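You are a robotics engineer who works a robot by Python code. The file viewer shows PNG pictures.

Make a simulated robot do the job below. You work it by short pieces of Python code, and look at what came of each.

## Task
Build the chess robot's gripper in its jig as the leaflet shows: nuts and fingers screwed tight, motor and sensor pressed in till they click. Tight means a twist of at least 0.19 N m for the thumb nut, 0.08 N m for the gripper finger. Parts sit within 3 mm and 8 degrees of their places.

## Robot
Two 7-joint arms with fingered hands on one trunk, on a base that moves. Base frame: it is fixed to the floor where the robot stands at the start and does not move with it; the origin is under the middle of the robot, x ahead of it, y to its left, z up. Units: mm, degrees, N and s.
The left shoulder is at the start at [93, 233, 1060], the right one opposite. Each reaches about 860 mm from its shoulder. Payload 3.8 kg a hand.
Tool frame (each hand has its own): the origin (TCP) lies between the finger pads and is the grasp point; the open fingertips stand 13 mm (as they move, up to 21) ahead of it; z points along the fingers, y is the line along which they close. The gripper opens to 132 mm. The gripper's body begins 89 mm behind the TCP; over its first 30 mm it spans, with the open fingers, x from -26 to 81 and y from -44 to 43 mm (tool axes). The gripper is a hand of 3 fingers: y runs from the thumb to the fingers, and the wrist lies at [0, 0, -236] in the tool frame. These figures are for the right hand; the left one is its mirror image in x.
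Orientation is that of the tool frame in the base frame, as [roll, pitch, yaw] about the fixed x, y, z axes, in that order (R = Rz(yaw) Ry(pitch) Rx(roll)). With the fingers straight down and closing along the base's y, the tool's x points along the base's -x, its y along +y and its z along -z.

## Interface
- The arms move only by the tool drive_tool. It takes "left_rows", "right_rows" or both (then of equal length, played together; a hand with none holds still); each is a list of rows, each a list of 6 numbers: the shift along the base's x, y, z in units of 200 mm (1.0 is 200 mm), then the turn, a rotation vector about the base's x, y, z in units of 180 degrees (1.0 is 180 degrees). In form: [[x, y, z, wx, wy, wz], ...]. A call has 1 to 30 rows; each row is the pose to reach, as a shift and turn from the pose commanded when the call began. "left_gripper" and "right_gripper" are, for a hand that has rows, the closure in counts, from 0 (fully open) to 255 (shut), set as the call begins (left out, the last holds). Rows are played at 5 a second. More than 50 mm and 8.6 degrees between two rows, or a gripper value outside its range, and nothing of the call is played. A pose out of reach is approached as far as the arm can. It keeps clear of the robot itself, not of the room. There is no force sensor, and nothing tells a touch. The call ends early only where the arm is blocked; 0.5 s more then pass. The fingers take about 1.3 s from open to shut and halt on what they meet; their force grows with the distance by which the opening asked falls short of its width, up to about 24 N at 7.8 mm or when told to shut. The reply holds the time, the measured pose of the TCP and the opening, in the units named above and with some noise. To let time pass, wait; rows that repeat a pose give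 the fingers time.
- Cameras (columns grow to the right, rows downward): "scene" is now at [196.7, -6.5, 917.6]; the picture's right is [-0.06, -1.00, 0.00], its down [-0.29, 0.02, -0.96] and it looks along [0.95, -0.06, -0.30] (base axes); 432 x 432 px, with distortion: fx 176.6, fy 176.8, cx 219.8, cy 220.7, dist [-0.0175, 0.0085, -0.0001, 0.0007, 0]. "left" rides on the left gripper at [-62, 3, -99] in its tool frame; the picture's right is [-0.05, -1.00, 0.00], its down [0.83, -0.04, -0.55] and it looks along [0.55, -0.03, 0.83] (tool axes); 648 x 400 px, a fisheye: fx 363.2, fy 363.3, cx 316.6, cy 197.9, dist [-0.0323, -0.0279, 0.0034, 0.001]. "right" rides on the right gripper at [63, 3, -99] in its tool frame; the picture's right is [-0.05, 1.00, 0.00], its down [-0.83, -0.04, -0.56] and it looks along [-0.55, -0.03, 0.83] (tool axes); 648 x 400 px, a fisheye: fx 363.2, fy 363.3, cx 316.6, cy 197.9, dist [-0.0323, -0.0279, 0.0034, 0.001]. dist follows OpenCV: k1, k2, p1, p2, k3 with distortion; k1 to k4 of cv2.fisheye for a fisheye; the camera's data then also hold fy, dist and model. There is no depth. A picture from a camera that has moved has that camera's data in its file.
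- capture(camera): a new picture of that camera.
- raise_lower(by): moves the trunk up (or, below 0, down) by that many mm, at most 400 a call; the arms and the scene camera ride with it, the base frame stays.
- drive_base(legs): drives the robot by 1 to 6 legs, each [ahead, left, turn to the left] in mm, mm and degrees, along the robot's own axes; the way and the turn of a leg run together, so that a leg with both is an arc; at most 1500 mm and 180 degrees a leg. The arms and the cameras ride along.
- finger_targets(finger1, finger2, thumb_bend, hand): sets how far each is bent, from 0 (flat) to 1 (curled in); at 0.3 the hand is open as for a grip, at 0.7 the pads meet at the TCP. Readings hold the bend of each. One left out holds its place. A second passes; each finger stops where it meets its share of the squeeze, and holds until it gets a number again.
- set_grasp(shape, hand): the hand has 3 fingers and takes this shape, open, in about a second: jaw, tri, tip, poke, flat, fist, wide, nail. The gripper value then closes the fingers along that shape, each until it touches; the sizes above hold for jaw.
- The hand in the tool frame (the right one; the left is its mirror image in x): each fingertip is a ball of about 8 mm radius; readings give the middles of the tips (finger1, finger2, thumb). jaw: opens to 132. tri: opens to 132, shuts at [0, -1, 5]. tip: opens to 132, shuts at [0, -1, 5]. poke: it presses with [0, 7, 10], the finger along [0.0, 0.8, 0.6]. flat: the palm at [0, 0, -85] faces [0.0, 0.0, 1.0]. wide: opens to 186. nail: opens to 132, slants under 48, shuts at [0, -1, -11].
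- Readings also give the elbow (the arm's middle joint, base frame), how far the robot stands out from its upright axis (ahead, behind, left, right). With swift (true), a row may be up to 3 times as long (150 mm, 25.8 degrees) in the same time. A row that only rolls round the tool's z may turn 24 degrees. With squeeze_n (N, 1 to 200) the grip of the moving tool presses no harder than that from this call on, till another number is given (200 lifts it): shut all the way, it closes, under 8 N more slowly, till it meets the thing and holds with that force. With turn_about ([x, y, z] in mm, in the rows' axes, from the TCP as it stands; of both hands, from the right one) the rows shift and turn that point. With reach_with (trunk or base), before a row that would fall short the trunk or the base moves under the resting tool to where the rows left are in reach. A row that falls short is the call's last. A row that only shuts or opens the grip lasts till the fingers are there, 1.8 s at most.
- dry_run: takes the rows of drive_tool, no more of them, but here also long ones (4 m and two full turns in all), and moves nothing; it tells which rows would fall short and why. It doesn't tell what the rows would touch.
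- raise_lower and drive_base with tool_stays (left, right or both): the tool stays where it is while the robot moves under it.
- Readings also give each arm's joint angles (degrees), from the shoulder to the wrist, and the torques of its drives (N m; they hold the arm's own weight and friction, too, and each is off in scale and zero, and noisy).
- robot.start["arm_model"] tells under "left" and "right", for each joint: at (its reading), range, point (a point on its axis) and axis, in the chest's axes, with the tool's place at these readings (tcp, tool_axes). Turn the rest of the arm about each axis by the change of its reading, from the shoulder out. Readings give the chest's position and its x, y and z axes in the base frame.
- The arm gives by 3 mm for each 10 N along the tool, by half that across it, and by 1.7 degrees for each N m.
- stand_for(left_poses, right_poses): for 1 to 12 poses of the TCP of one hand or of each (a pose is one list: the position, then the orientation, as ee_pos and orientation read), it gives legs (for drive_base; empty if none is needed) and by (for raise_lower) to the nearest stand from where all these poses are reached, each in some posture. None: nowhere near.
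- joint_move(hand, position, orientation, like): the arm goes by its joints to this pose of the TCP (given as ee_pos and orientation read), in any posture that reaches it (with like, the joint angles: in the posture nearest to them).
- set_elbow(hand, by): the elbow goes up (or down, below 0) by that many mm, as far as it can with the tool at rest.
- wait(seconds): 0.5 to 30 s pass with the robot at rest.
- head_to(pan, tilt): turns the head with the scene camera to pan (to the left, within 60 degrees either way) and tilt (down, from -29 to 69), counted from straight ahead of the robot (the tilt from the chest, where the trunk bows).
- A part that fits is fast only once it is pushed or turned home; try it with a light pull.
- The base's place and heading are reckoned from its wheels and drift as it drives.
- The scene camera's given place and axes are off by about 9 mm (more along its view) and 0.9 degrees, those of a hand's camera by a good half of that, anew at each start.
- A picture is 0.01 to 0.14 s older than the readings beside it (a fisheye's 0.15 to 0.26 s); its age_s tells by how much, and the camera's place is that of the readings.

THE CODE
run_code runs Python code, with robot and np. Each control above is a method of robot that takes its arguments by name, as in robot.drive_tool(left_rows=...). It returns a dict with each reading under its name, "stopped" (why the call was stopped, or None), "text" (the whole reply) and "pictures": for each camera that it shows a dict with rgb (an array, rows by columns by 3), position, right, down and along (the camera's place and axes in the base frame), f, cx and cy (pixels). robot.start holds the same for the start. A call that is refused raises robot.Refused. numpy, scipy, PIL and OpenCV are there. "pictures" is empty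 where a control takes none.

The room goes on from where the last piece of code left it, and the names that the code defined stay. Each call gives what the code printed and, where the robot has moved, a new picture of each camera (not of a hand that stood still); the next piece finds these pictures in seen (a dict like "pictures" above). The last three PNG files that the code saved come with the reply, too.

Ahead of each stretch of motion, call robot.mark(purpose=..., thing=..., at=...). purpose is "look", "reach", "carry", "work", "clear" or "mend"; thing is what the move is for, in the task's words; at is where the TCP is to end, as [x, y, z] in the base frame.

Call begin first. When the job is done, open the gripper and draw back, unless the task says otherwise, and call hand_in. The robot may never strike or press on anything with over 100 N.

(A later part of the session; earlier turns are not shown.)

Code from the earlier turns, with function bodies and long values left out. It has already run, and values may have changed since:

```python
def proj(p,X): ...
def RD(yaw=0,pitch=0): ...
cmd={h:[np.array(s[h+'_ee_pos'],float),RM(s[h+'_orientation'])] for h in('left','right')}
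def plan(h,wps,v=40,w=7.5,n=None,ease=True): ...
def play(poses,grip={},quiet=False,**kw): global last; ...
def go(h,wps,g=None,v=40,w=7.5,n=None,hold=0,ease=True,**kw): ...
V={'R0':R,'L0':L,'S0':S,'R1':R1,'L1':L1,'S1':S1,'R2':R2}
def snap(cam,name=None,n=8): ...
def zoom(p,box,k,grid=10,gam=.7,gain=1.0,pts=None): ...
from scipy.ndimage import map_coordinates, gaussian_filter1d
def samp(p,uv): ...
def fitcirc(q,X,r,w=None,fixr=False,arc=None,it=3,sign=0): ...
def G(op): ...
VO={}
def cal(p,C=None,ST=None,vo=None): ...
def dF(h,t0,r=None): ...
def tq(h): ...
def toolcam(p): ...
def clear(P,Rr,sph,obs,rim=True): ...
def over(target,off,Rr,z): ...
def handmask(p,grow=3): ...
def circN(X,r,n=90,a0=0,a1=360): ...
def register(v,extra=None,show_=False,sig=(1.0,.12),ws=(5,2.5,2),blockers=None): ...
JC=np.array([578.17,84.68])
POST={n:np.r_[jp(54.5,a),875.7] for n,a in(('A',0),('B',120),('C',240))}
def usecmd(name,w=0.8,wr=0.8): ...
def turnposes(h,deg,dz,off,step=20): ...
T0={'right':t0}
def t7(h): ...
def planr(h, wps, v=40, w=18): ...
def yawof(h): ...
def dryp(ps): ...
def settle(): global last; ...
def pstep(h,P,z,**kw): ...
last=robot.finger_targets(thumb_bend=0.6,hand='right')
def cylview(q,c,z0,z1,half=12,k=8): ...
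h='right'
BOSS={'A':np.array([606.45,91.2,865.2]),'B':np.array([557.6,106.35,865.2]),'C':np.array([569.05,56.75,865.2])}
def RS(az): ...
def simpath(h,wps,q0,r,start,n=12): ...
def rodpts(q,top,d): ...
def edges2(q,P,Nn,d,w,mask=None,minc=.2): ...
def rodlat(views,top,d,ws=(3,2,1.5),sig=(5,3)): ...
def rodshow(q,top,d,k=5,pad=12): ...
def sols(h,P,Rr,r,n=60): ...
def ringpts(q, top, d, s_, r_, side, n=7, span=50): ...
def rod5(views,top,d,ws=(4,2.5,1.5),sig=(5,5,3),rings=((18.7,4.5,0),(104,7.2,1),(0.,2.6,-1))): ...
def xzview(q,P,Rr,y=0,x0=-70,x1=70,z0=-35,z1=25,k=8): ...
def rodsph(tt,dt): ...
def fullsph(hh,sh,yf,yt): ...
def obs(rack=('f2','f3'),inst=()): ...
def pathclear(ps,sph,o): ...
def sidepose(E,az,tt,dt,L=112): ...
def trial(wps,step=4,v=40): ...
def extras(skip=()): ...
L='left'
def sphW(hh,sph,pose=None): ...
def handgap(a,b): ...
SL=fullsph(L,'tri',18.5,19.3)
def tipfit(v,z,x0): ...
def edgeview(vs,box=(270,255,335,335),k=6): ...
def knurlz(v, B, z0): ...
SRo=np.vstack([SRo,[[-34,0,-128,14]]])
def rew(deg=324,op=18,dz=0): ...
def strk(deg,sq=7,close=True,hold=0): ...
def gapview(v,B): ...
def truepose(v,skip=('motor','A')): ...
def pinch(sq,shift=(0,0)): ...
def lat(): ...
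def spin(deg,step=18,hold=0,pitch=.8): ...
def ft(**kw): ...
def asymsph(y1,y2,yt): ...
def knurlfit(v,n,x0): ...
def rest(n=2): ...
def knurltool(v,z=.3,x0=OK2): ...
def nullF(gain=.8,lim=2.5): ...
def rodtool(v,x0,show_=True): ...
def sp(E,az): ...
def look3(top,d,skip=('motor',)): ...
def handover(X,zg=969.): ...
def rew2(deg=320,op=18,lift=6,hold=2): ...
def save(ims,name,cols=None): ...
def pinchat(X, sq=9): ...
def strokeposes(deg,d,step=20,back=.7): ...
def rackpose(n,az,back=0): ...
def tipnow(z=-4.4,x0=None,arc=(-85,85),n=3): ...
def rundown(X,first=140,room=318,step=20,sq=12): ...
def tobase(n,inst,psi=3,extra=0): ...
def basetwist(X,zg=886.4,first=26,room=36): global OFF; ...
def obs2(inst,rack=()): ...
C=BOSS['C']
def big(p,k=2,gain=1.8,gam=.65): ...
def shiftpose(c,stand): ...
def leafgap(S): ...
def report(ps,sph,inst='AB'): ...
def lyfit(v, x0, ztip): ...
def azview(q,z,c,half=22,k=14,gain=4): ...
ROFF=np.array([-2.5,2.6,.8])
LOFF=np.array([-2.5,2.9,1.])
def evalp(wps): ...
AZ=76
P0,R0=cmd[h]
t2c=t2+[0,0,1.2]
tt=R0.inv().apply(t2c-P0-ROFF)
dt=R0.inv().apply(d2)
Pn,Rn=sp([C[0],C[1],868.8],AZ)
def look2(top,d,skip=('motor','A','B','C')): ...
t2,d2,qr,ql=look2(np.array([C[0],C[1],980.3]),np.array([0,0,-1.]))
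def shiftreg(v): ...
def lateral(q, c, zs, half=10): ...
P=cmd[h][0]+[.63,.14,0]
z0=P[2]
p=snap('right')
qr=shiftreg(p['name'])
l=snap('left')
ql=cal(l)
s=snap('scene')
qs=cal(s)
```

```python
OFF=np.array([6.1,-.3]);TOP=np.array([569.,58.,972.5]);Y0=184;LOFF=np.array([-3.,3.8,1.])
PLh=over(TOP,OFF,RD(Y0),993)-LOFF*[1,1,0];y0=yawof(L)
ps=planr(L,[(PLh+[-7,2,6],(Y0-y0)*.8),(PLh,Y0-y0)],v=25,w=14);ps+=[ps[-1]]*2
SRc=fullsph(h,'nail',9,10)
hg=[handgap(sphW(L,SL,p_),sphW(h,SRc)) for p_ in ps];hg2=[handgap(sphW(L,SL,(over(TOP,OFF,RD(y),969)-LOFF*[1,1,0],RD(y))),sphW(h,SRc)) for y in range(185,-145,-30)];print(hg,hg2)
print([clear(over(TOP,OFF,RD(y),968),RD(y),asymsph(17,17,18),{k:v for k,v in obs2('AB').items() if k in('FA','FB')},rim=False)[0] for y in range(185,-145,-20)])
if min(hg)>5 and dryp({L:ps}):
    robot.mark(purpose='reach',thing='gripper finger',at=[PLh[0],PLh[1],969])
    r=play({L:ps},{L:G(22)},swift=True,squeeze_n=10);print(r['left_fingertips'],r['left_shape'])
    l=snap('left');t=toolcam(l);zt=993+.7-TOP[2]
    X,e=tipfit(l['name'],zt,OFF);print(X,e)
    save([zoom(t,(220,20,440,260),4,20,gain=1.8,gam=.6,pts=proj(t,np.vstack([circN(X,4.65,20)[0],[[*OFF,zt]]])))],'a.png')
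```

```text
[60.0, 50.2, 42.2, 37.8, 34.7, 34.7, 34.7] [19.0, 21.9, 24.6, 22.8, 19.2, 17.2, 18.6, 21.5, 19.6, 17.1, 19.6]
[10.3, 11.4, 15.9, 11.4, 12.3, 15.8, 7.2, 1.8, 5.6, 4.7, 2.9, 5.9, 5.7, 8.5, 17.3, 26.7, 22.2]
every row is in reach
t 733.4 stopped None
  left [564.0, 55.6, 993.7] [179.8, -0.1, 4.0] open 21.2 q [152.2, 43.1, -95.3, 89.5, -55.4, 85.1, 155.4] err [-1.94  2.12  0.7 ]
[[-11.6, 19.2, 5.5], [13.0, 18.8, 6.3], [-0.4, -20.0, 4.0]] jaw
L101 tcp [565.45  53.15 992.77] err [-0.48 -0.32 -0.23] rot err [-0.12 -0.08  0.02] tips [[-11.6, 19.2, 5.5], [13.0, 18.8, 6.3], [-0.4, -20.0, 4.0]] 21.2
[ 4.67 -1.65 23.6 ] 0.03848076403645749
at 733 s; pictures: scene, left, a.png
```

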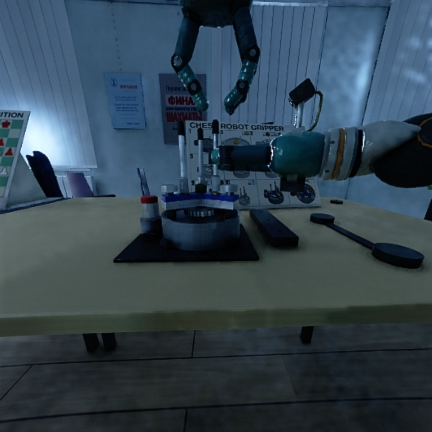

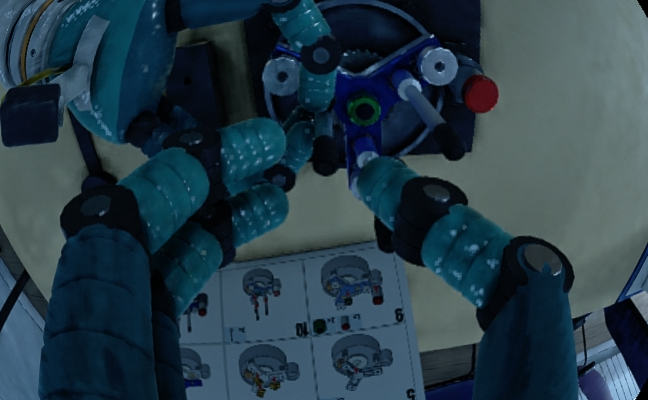

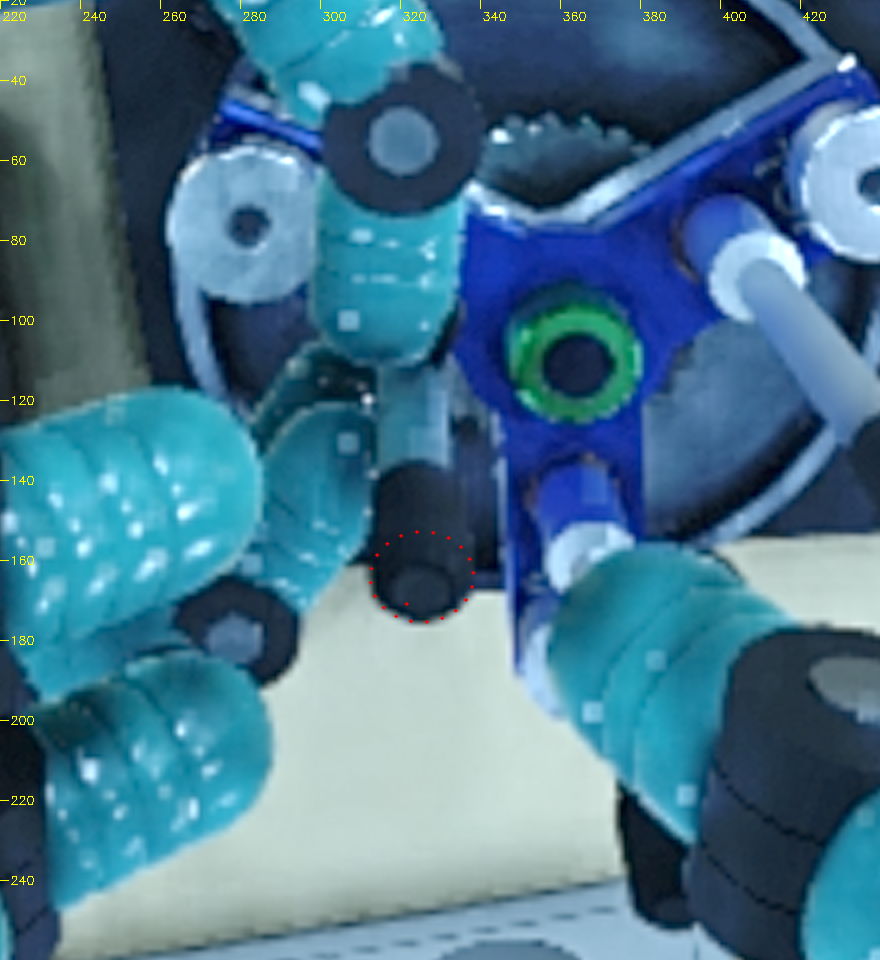

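```python
oF={k:v for k,v in obs2('AB').items() if k in('FA','FB')}
print([clear(over(TOP,OFF,RD(y),968),RD(y),asymsph(9,11,12),oF,rim=False)[0] for y in range(185,-145,-20)])
gp=handover(X);ims=[snap('left',n=3)]
if gp>16.5:
    tau,gp=spin(100,step=20,pitch=1.)
    if gp>16.5: tau,gp=spin(220,step=20,pitch=1.,hold=2)
ims.append(snap('left'));p=snap('right')
save([zoom(toolcam(x_),(260,120,400,260),4,20,gain=1.8,gam=.6,pts=proj(t,circN([*OFF,-4.2+2.4],4.65,20)[0])) for x_ in ims],'a.png')
save([zoom(V[v],(245,10,335,335),3,20,gain=1.5,gam=.6) for v in('R155',p['name'])],'b.png')
```

```text
[14.2, 15.0, 18.9, 15.2, 15.9, 14.9, 8.6, 5.7, 10.7, 8.7, 6.7, 11.2, 9.9, 11.3, 18.1, 26.3, 24.5]
pinch [[-12.5, 1.7, 1.4], [11.8, 11.0, 5.6], [-0.3, -8.8, 2.9]] [ 0.1  0.3 -1.8]
[[-12.9, 2.8, 3.2], [12.5, 11.2, 5.7], [0.4, -8.3, 3.9]] [[11.6, 12.3, -10.7], [-11.2, 11.6, -11.2], [-0.4, -12.7, -12.9]] [ 0.5 -0.2  0.8]
L102 tcp [564.06  55.53 969.05] err [-0.56  0.7   1.05] rot err [-0.17 -0.25 -0.01] tips [[-12.9, 2.8, 3.2], [12.5, 11.2, 5.7], [0.4, -8.3, 3.9]] 0.9
t 738.7 q7 60.1 t7 0.067 F [ 2.2  0.6 -1.3] finger y 9.5 thumb y -8.4 None
t 741.7 q7 -154.3 t7 -0.033 F [ 0.6 -0.9 -1.8] finger y 9.5 thumb y -9.1 None
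L103 tcp [565.26  52.07 968.4 ] err [-1.24  0.96  1.29] rot err [-0.1  -0.38  0.09] tips [[-11.7, 2.4, 4.7], [11.6, 9.5, 4.5], [0.5, -9.1, 4.2]] 0.0
R156 tcp [574.08  60.32 919.35] err [0.45 1.26 1.17] rot err [ 0.16 -0.13 -0.12] tips [[11.6, 12.3, -10.7], [-11.2, 11.6, -11.2], [-0.4, -12.7, -12.9]] 8.0
at 742 s; pictures: scene, right, left, a.png, b.png
```

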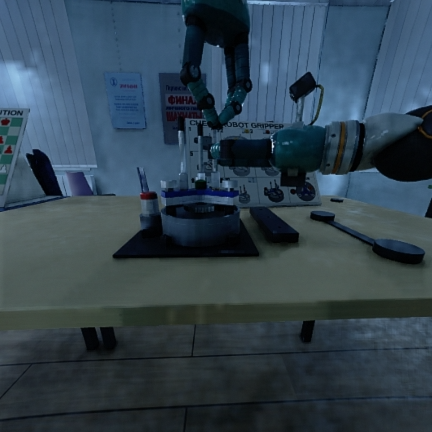

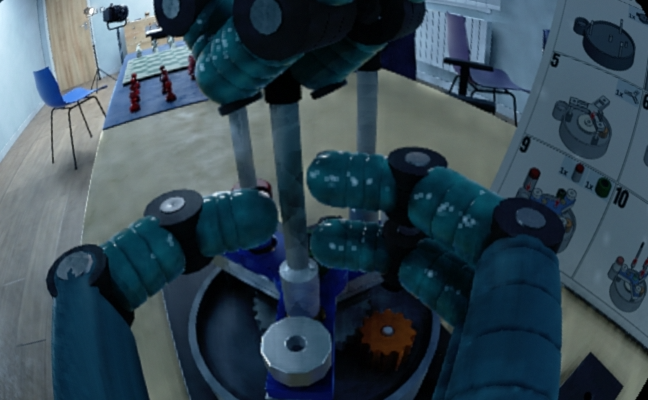

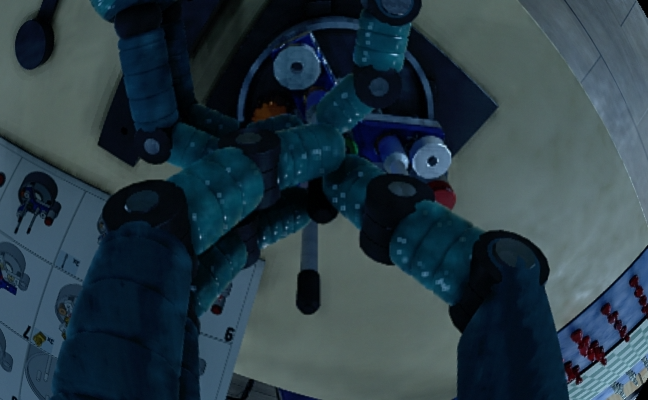

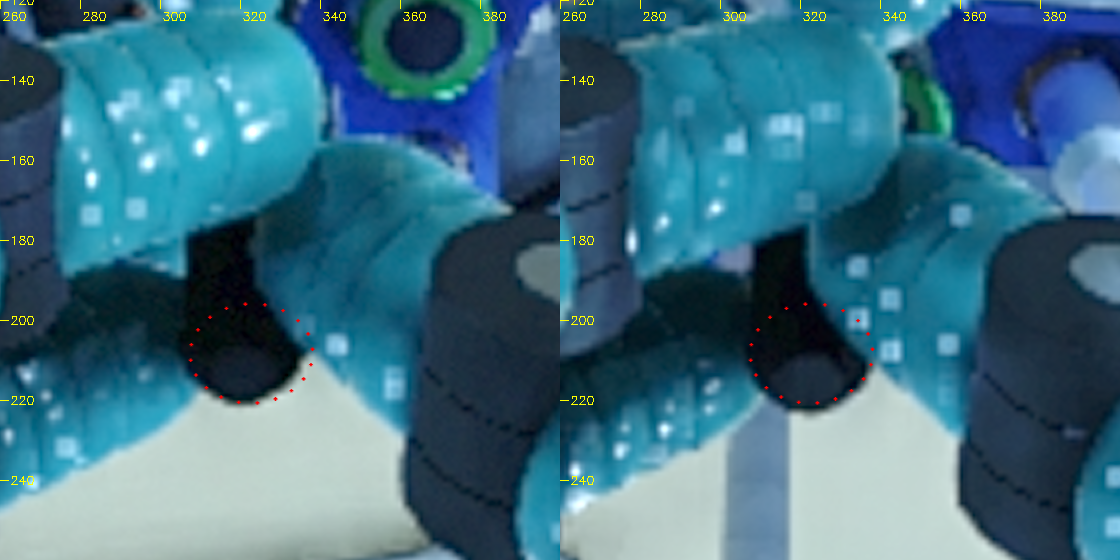

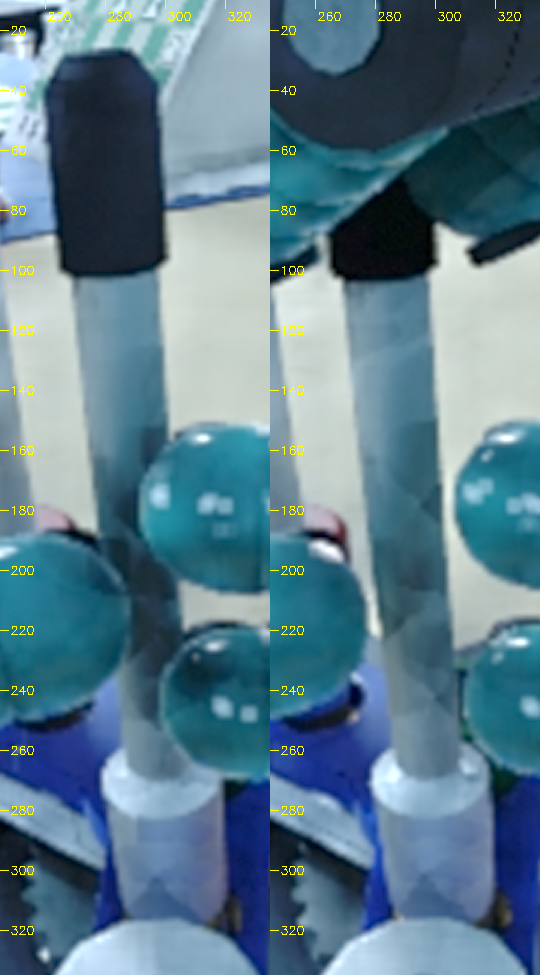

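```python
ps=turnposes(L,-320,0,OFF,23);n=len(ps)
cl=[clear(P+LOFF+[0,0,7*min(1,(i+1)/1.5,(n-1-i)/1.5)],Rr,asymsph(17,17,18),oF,rim=False)[0] for i,(P,Rr) in enumerate(ps)];print(cl,clear(cmd[L][0]+LOFF,cmd[L][1],asymsph(17,17,18),oF,rim=False))
assert min(cl)>3
rew2(lift=7)
X,e,p0=tipnow();print(X,e);p=snap('right');usecmd(p['name']);V[p['name']]['position']=V[p['name']]['position']+ROFF;qr=shiftreg(p['name'])
print(lateral(qr,C,[(955,4.65),(945,4),(884,7),(874,7)]))
save([zoom(toolcam(p0),(260,120,400,260),4,20,gain=1.8,gam=.6,pts=proj(t,circN([*OFF,-4.4+2.4],4.65,20)[0]))]+[zoom(V[v],(270,250,335,335),6,10,gain=1.5,gam=.6) for v in('R155','R156',p['name'])],'a.png')
s=snap('scene');VO[s['name']]=VO['S75'].copy()
save([cylview(cal(V[v]),C,855,985,half=14,k=7) for v in('S77',s['name'])],'b.png')
```

```text
[25.5, 17.0, 11.1, 13.2, 7.9, 8.8, 9.6, 5.5, 9.8, 16.3, 14.1, 16.8, 11.6, 8.9] (21.0, 'FB')
rewound q7 153.3 [[-12.6, 16.2, 5.1], [11.9, 18.2, 4.7], [-0.5, -17.8, 3.6]] None
[ 6.1   0.45 -2.  ] 0.08214759729040066
R157 tcp [574.24  60.4  919.  ] err [0.61 1.34 0.83] rot err [ 0.14 -0.09 -0.12] tips [[11.6, 12.3, -10.7], [-11.2, 11.6, -11.2], [-0.4, -12.7, -12.9]] 8.0
nut [1.34 0.15 0.  ] 11.988536944599868 0.06385505327000868
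(array([ 0.99, -0.14,  0.  ]), [(955, np.float64(-1.65), np.float64(3.75)), (945, np.float64(-0.55), np.float64(3.95)), (884, np.float64(-0.7), np.float64(7.2)), (874, np.float64(-0.9), np.float64(7.1))])
S78
at 746 s; pictures: scene, right, left, a.png, b.png
```

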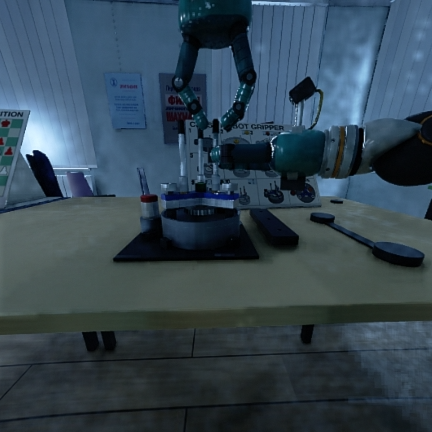

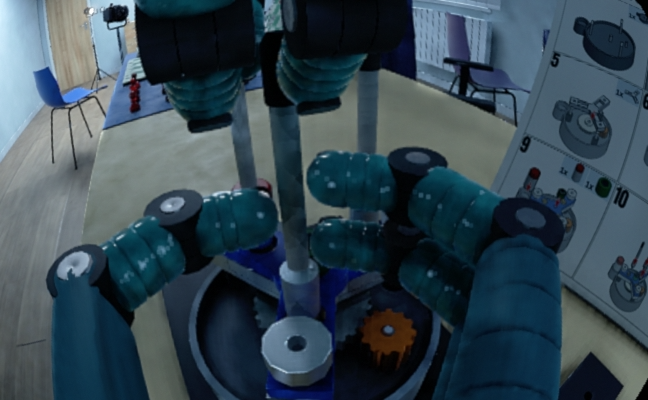

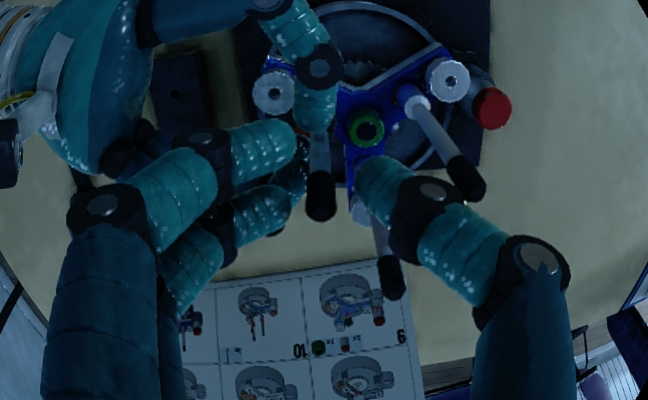

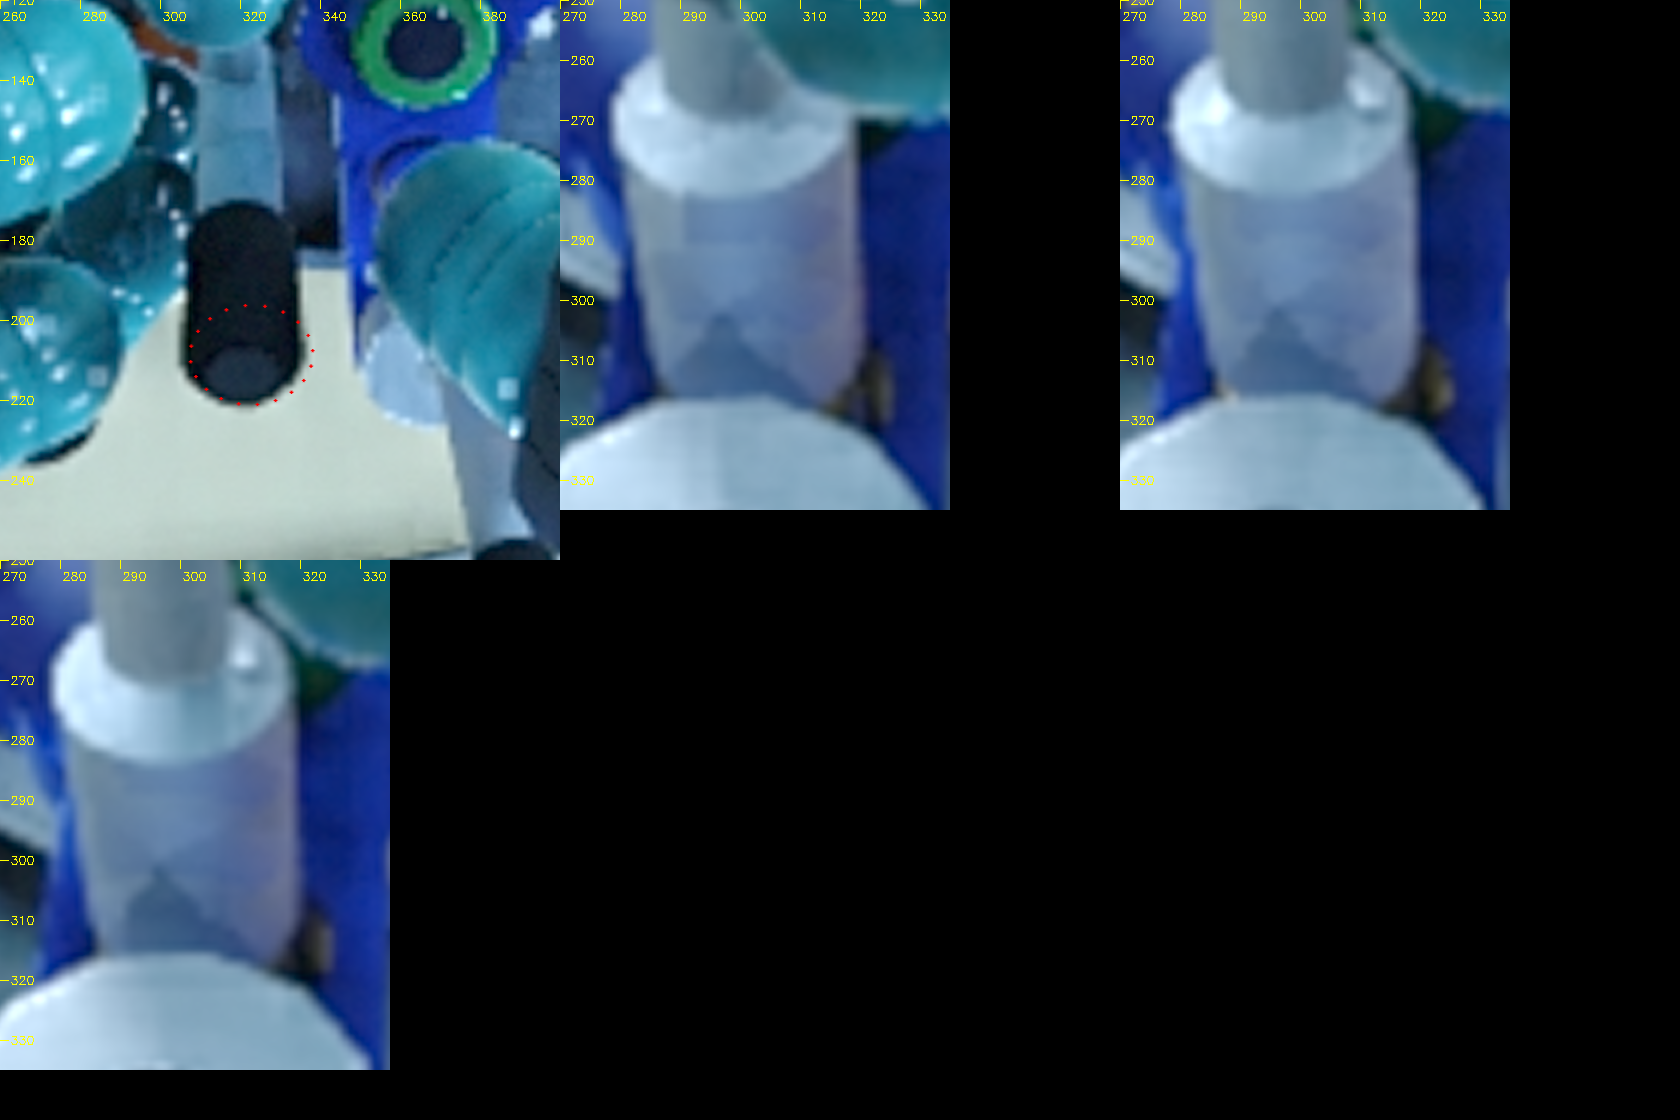

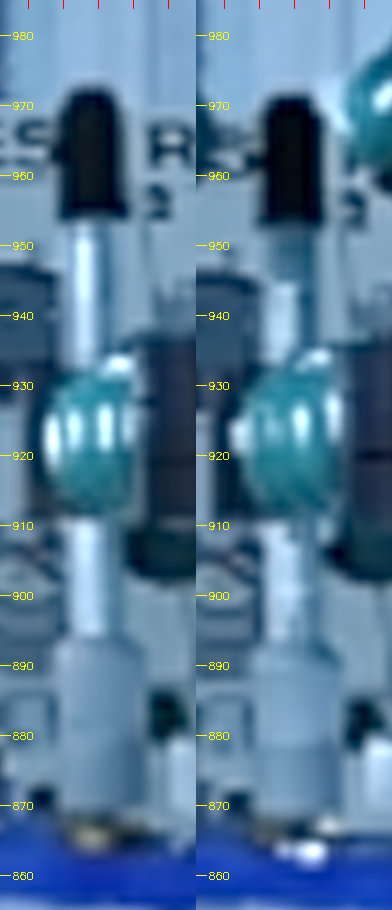

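```python
P0,R0=cmd[h]
psR=plan(h,[(P0+R0.apply([2,0,-36]),R0),([575,-25,930],RS(82)),([585,-70,940],RS(88))],n=14);psR+=[psR[-1]]*3
cl=[clear(P_+ROFF,R_,SRo,obs2('AB')) for P_,R_ in psR];print(cl)
if dryp({h:psR}) and min(c_[0] for c_ in cl)>5:
    robot.mark(purpose='work',thing='gripper finger',at=cmd[L][0].tolist())
    d=pinchat(X);psL=strokeposes(320,d);psL+=[psL[-1]]*(17-len(psL));print([handgap(sphW(L,SL,a),sphW(h,SRo,b)) for a,b in zip(psL,psR)][:5])
    r=play({h:psR,L:psL},{h:G(22)},swift=True);print(r['left_fingertips'],t7(L),lat())
    X1,e,p1=tipnow(arc=(-50,50));print(X1,e);f=np.array(r['left_fingertips'])
    rew2(lift=7);X,e,p2=tipnow();print(X,e)
    s=snap('scene');VO[s['name']]=VO['S75'].copy()
    save([zoom(toolcam(x_),(260,120,400,260),4,20,gain=1.8,gam=.6,pts=proj(t,circN([*OFF,-4.4+2.4],4.65,20)[0])) for x_ in(p1,p2)],'a.png')
    save([cylview(cal(V[v]),C,855,985,half=14,k=7) for v in('S77','S78',s['name'])],'b.png')
```

```text
[(23.0, 'nutC'), (21.2, 'nutC'), (22.0, 'nutC'), (25.1, 'nutC'), (30.7, 'nutC'), (38.6, 'nutC'), (47.6, 'nutC'), (56.7, 'nutC'), (65.3, 'nutC'), (74.5, 'nutC'), (84.2, 'nutC'), (94.2, 'nutC'), (103.8, 'nutC'), (107.1, 'nutC'), (107.1, 'nutC'), (107.1, 'nutC'), (107.1, 'nutC')]
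every row is in reach
pinch 11.2 -7.9 shift [ 0.05 -0.75  0.  ]
[20.7, 21.9, 27.5, 33.0, 42.4]
t 751.8 stopped None
  right [583.5, -68.2, 940.2] [58.7, -89.8, -150.9] open 20.8 q [121.8, 97.9, -121.9, 121.7, -137.5, -45.0, -56.6] err [-1.5  1.8  0.2]
  left [565.6, 52.0, 967.8] [179.8, 0.1, 44.1] open 0.8 q [129.0, 39.4, -65.4, 91.7, -76.3, 102.5, -154.3] err [-0.91  1.12  1.58]
[[-11.9, 3.0, 2.2], [12.2, 10.2, 5.0], [0.7, -7.9, 3.9]] -0.033 [-0.  -0.  -2.9]
[ 6.21  1.   -2.  ] 0.08015794276500571
rewound q7 153.3 [[-11.0, 17.3, 4.6], [11.8, 17.4, 4.9], [-0.1, -17.9, 3.9]] None
[ 5.61  0.23 -2.  ] 0.03781004830641142
S79
at 757 s; pictures: scene, right, a.png, b.png
```

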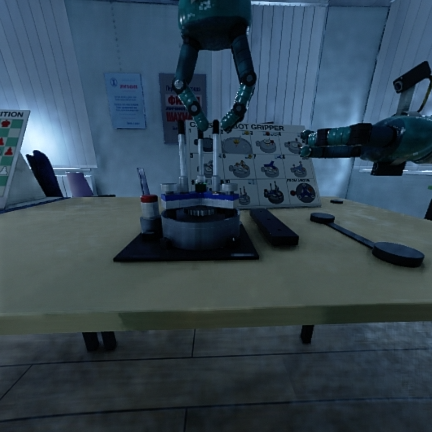

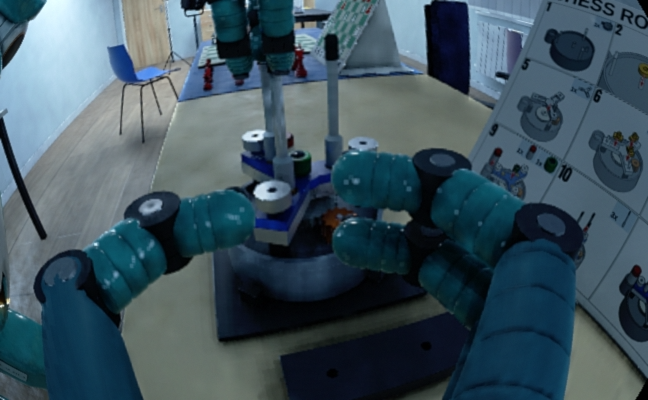

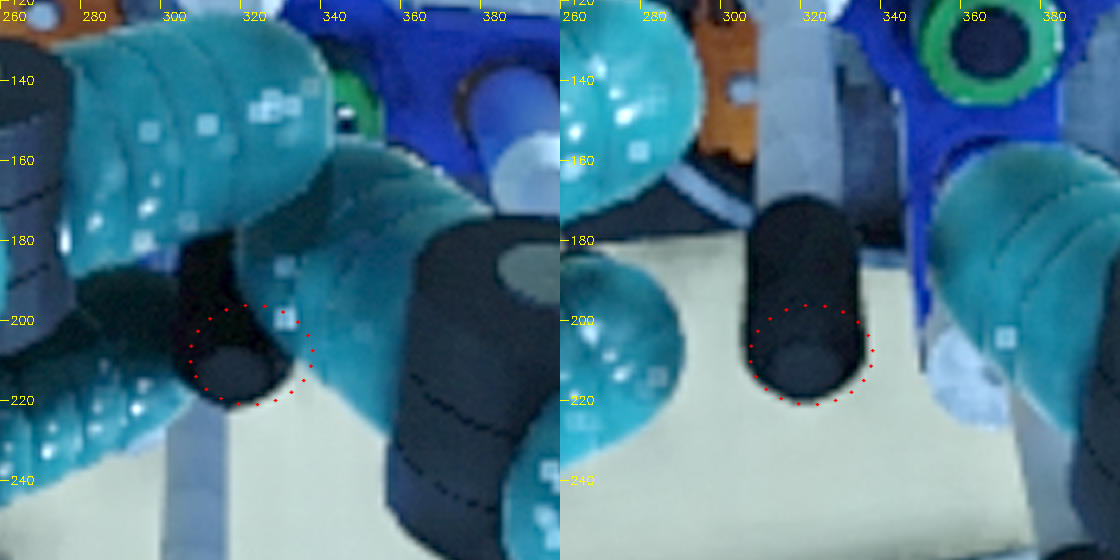

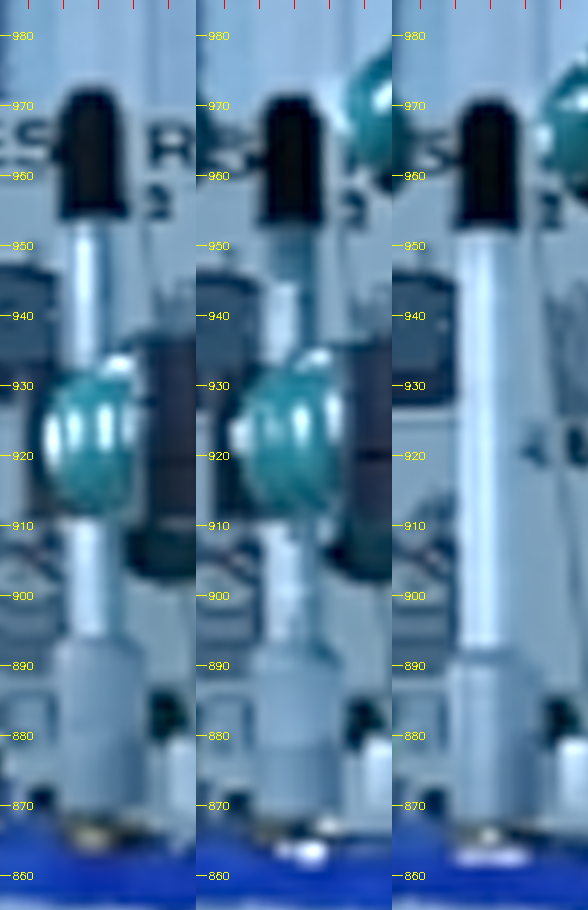

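```python
robot.mark(purpose='work',thing='gripper finger',at=cmd[L][0].tolist())
d=pinchat(X);psL=strokeposes(320,d);psL+=[psL[-1]]
r=play({L:psL},quiet=True,swift=True);print(r['left_fingertips'],t7(L),lat())
X1,e,p1=tipnow(arc=(-50,50));print(X1,e)
f=np.array(r['left_fingertips']);ok3=f[1,1]-f[2,1]>16.5 and t7(L)<.04
if ok3:
    rew2(lift=7);X,e,p2=tipnow();print(X,e)
s=snap('scene');VO[s['name']]=VO['S75'].copy()
save([zoom(toolcam(x_),(260,120,400,260),4,20,gain=1.8,gam=.6,pts=proj(t,circN([*OFF,-4.4+2.4],4.65,20)[0])) for x_ in(p1,p2)],'a.png')
save([cylview(cal(V[v]),C,855,985,half=14,k=7) for v in('S77','S79',s['name'])]+[cylview(cal(s),BOSS['B'],855,985,half=14,k=7)],'b.png')
```

```text
pinch 12.4 -8.1 shift [-0.45 -0.56  0.  ]
[[-11.7, 6.3, 5.3], [11.7, 4.6, 4.6], [0.0, 1.9, 1.0]] 0.026999999999999996 [ 0.1 -7.1 -1.3]
[ 7.55  0.63 -2.  ] 0.07499501745340592
S80
at 764 s; pictures: scene, right, left, a.png, b.png
```

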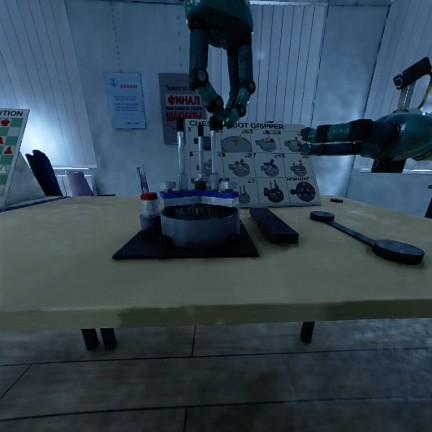

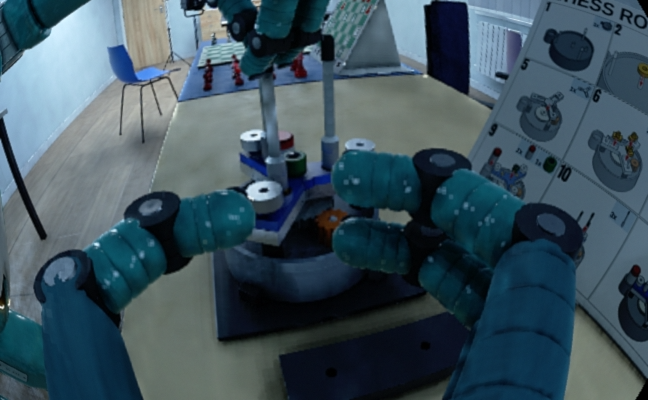

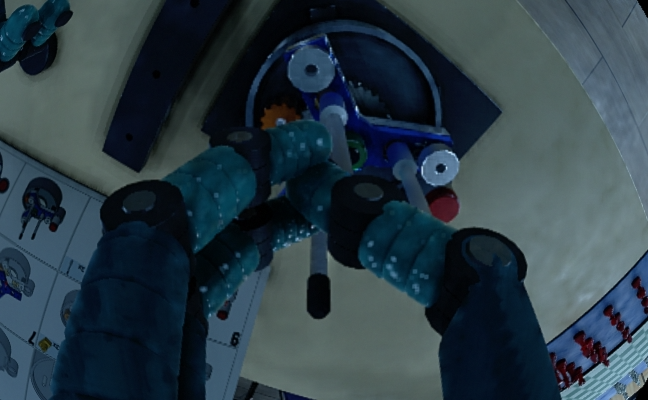

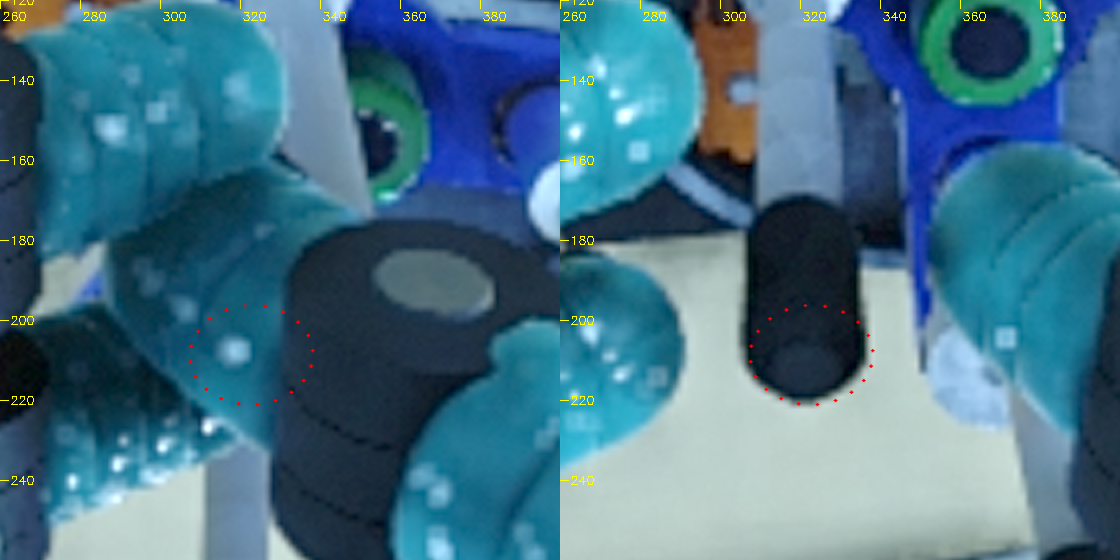

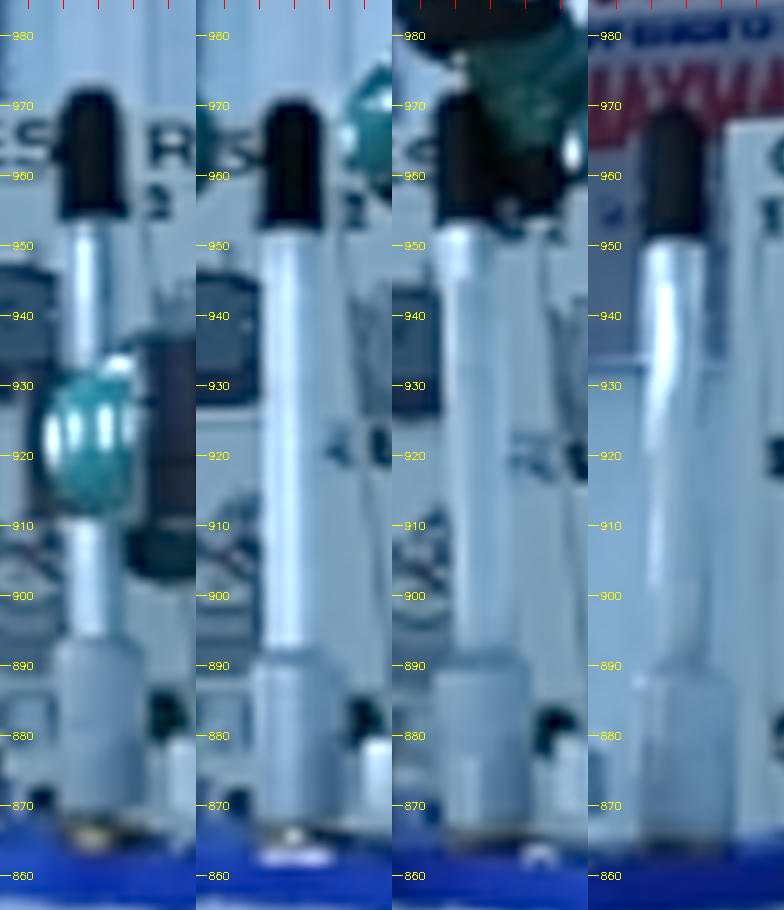

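```python
l=snap('left');p=snap('right');print(lat(),yawof(L),cmd[L][0])
t=toolcam(l)
save([zoom(V[p['name']],(200,0,380,140),7,20,gain=2.2,gam=.6)],'a.png')
save([zoom(V['S80'],(175,85,260,175),10,10,gain=2.2,gam=.6)],'b.png')
save([zoom(t,(220,40,480,300),4,20,gain=1.8,gam=.6,pts=proj(t,np.array([[6,y_,z_] for y_ in(0,-10) for z_ in(-4,10,30,50,76)])))],'c.png')
```

```text
L104 tcp [564.89  47.47 966.28] err [-1.49 -3.24  0.95] rot err [-0.53 -0.27 -0.31] tips [[-11.7, 6.3, 5.3], [11.7, 4.6, 4.6], [0.0, 1.9, 1.0]] 0.0
R158 tcp [584.45 -68.9  941.83] err [-0.55  1.1   1.83] rot err [ 0.13 -0.19 -0.21] tips [[12.2, 19.1, -10.9], [-12.2, 18.3, -11.3], [-0.1, -21.5, -11.5]] 20.8
[ 0.1 -7.1 -1.3] -136.0 [566.38  50.71 965.33]
at 767 s; pictures: a.png, b.png, c.png
```

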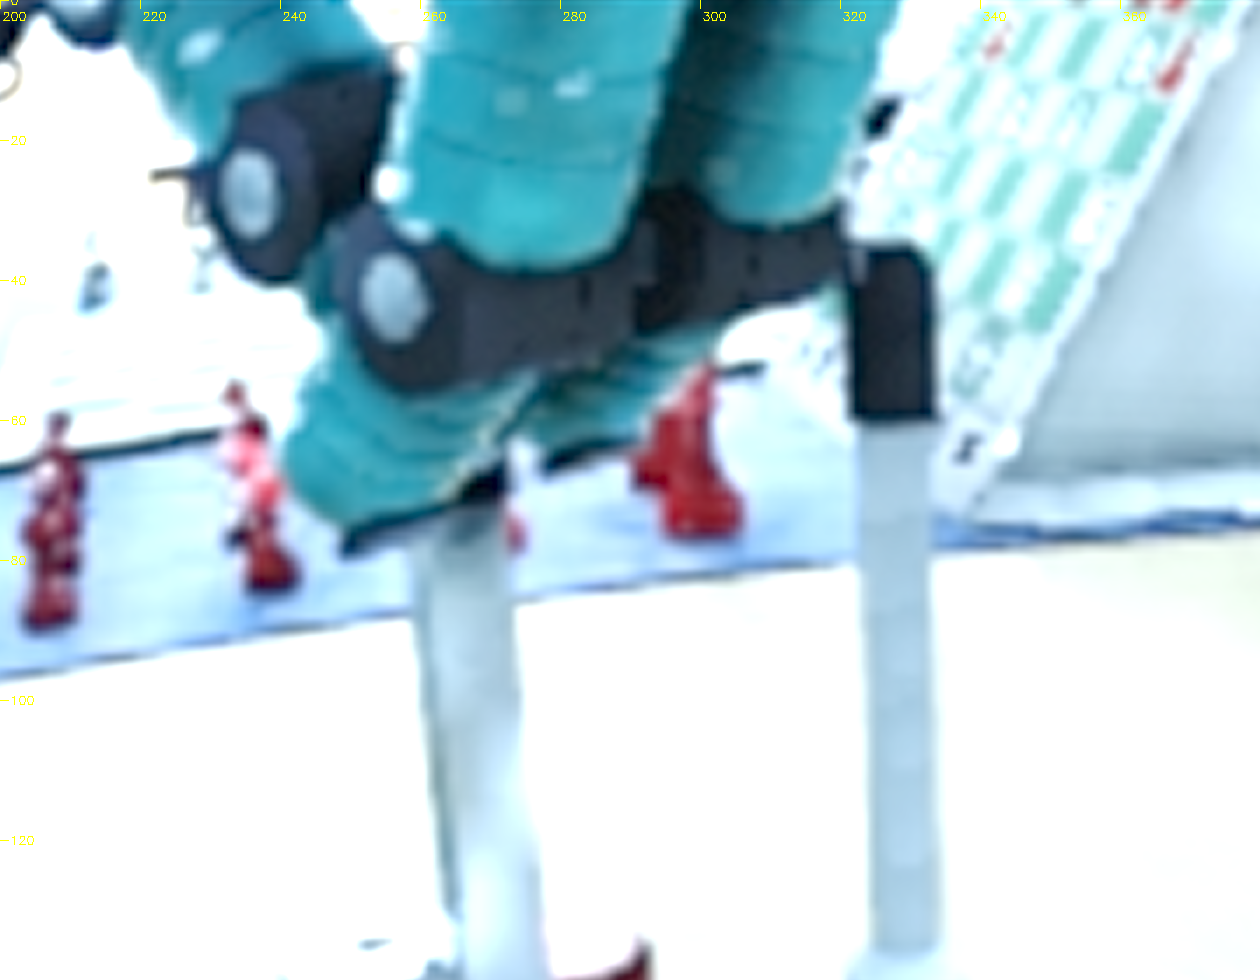

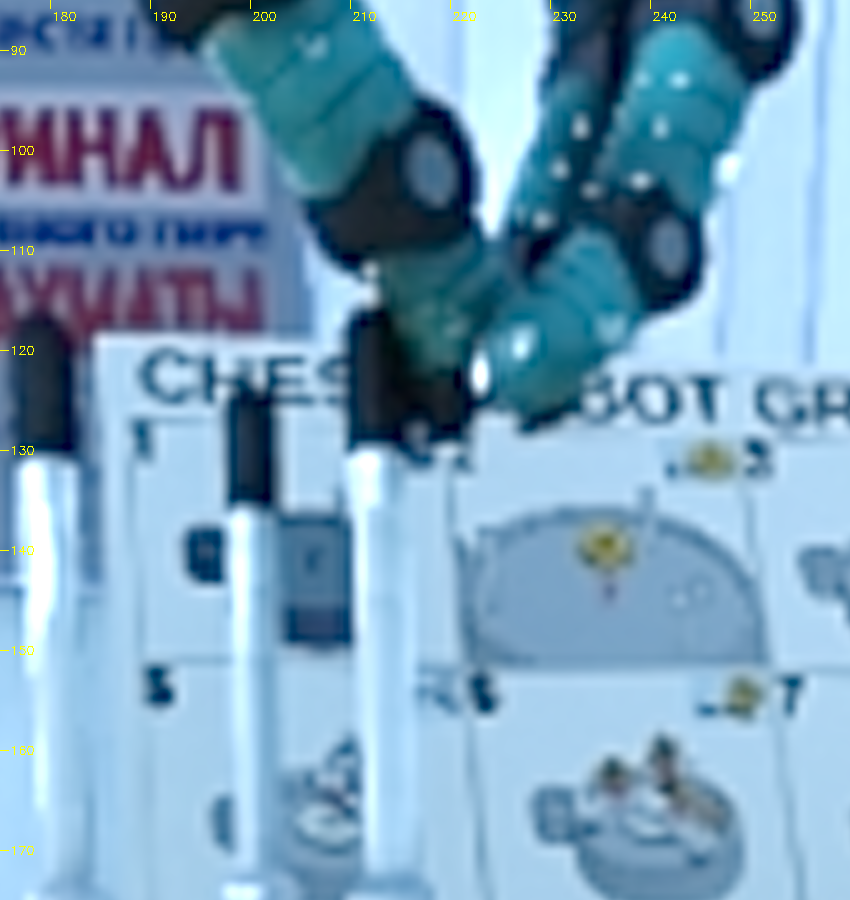

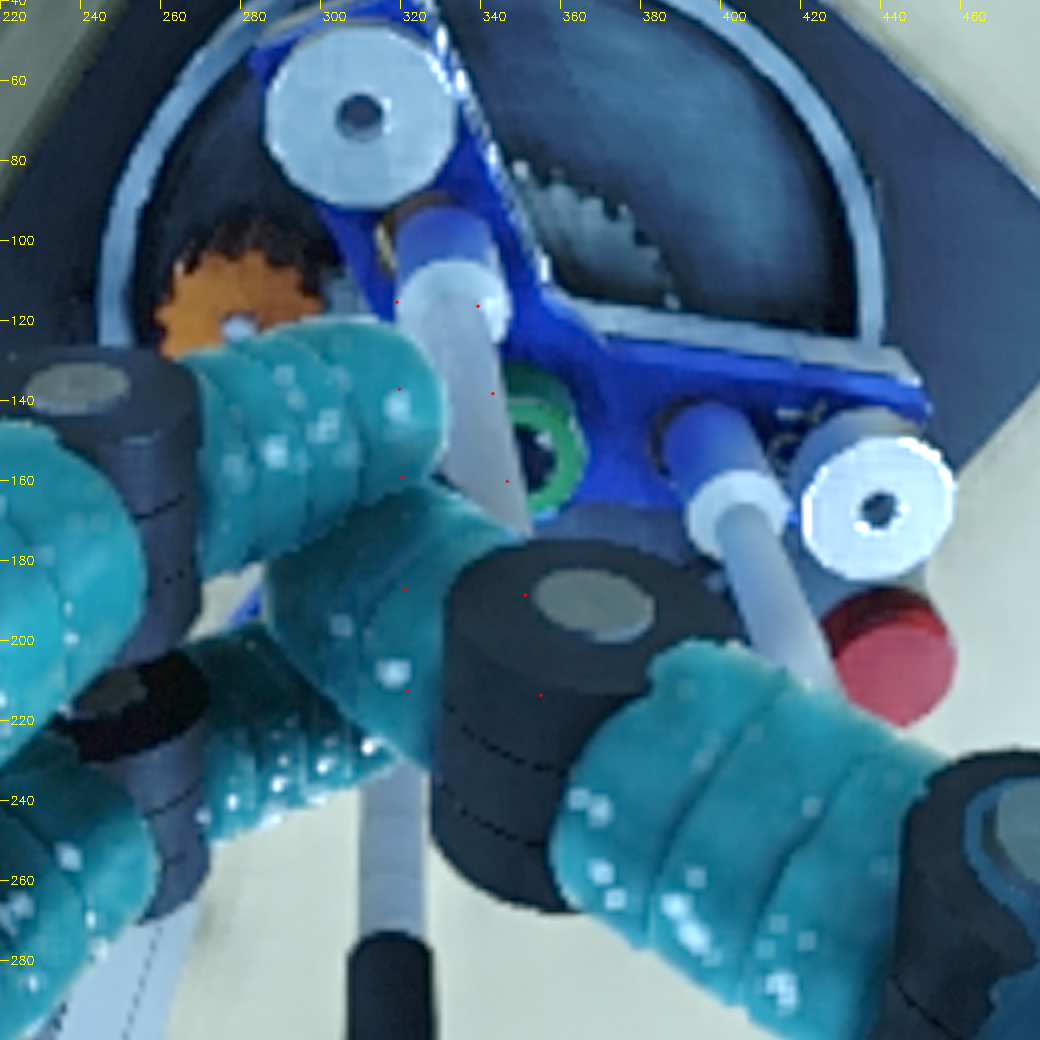

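```python
P0,R0=cmd[L];robot.mark(purpose='mend',thing='gripper finger',at=(P0+[1,-8,22]).tolist())
u=np.array([.12,-1,0]);tot=0
for st in(4,2.5,2,2):
    tot+=st;go(L,[(P0+tot*u,None)],v=2,ease=False,quiet=True);F=lat();print(tot,F,last['left_ee_pos'])
    if np.linalg.norm(F[:2])<1.6: break
l=snap('left',n=4);p=snap('right',n=4);t=toolcam(l)
save([zoom(t,(220,40,480,300),3,20,gain=1.8,gam=.6,pts=proj(t,np.array([[6,y_,z_] for y_ in(0,-10) for z_ in(-4,10,30,50,76)]))),zoom(V[p['name']],(200,0,400,350),3,20,gain=1.8,gam=.6)],'c.png')
```

```text
4 [ 0.2 -2.3 -1.4] [566.5, 45.7, 968.3]
6.5 [ 0.1 -1.1 -1.6] [565.7, 44.6, 966.7]
L105 tcp [566.03  43.44 967.23] err [-1.13 -0.77  1.89] rot err [-0.23 -0.19  0.06] tips [[-12.5, 5.2, 4.8], [12.5, 3.9, 4.2], [0.6, 0.6, 2.0]] 0.0
R159 tcp [584.3  -68.62 939.94] err [-0.7   1.38 -0.06] rot err [ 0.02 -0.27 -0.19] tips [[12.2, 19.1, -10.9], [-12.2, 18.3, -11.3], [-0.1, -21.5, -11.5]] 20.8
at 769 s; pictures: scene, right, c.png
```

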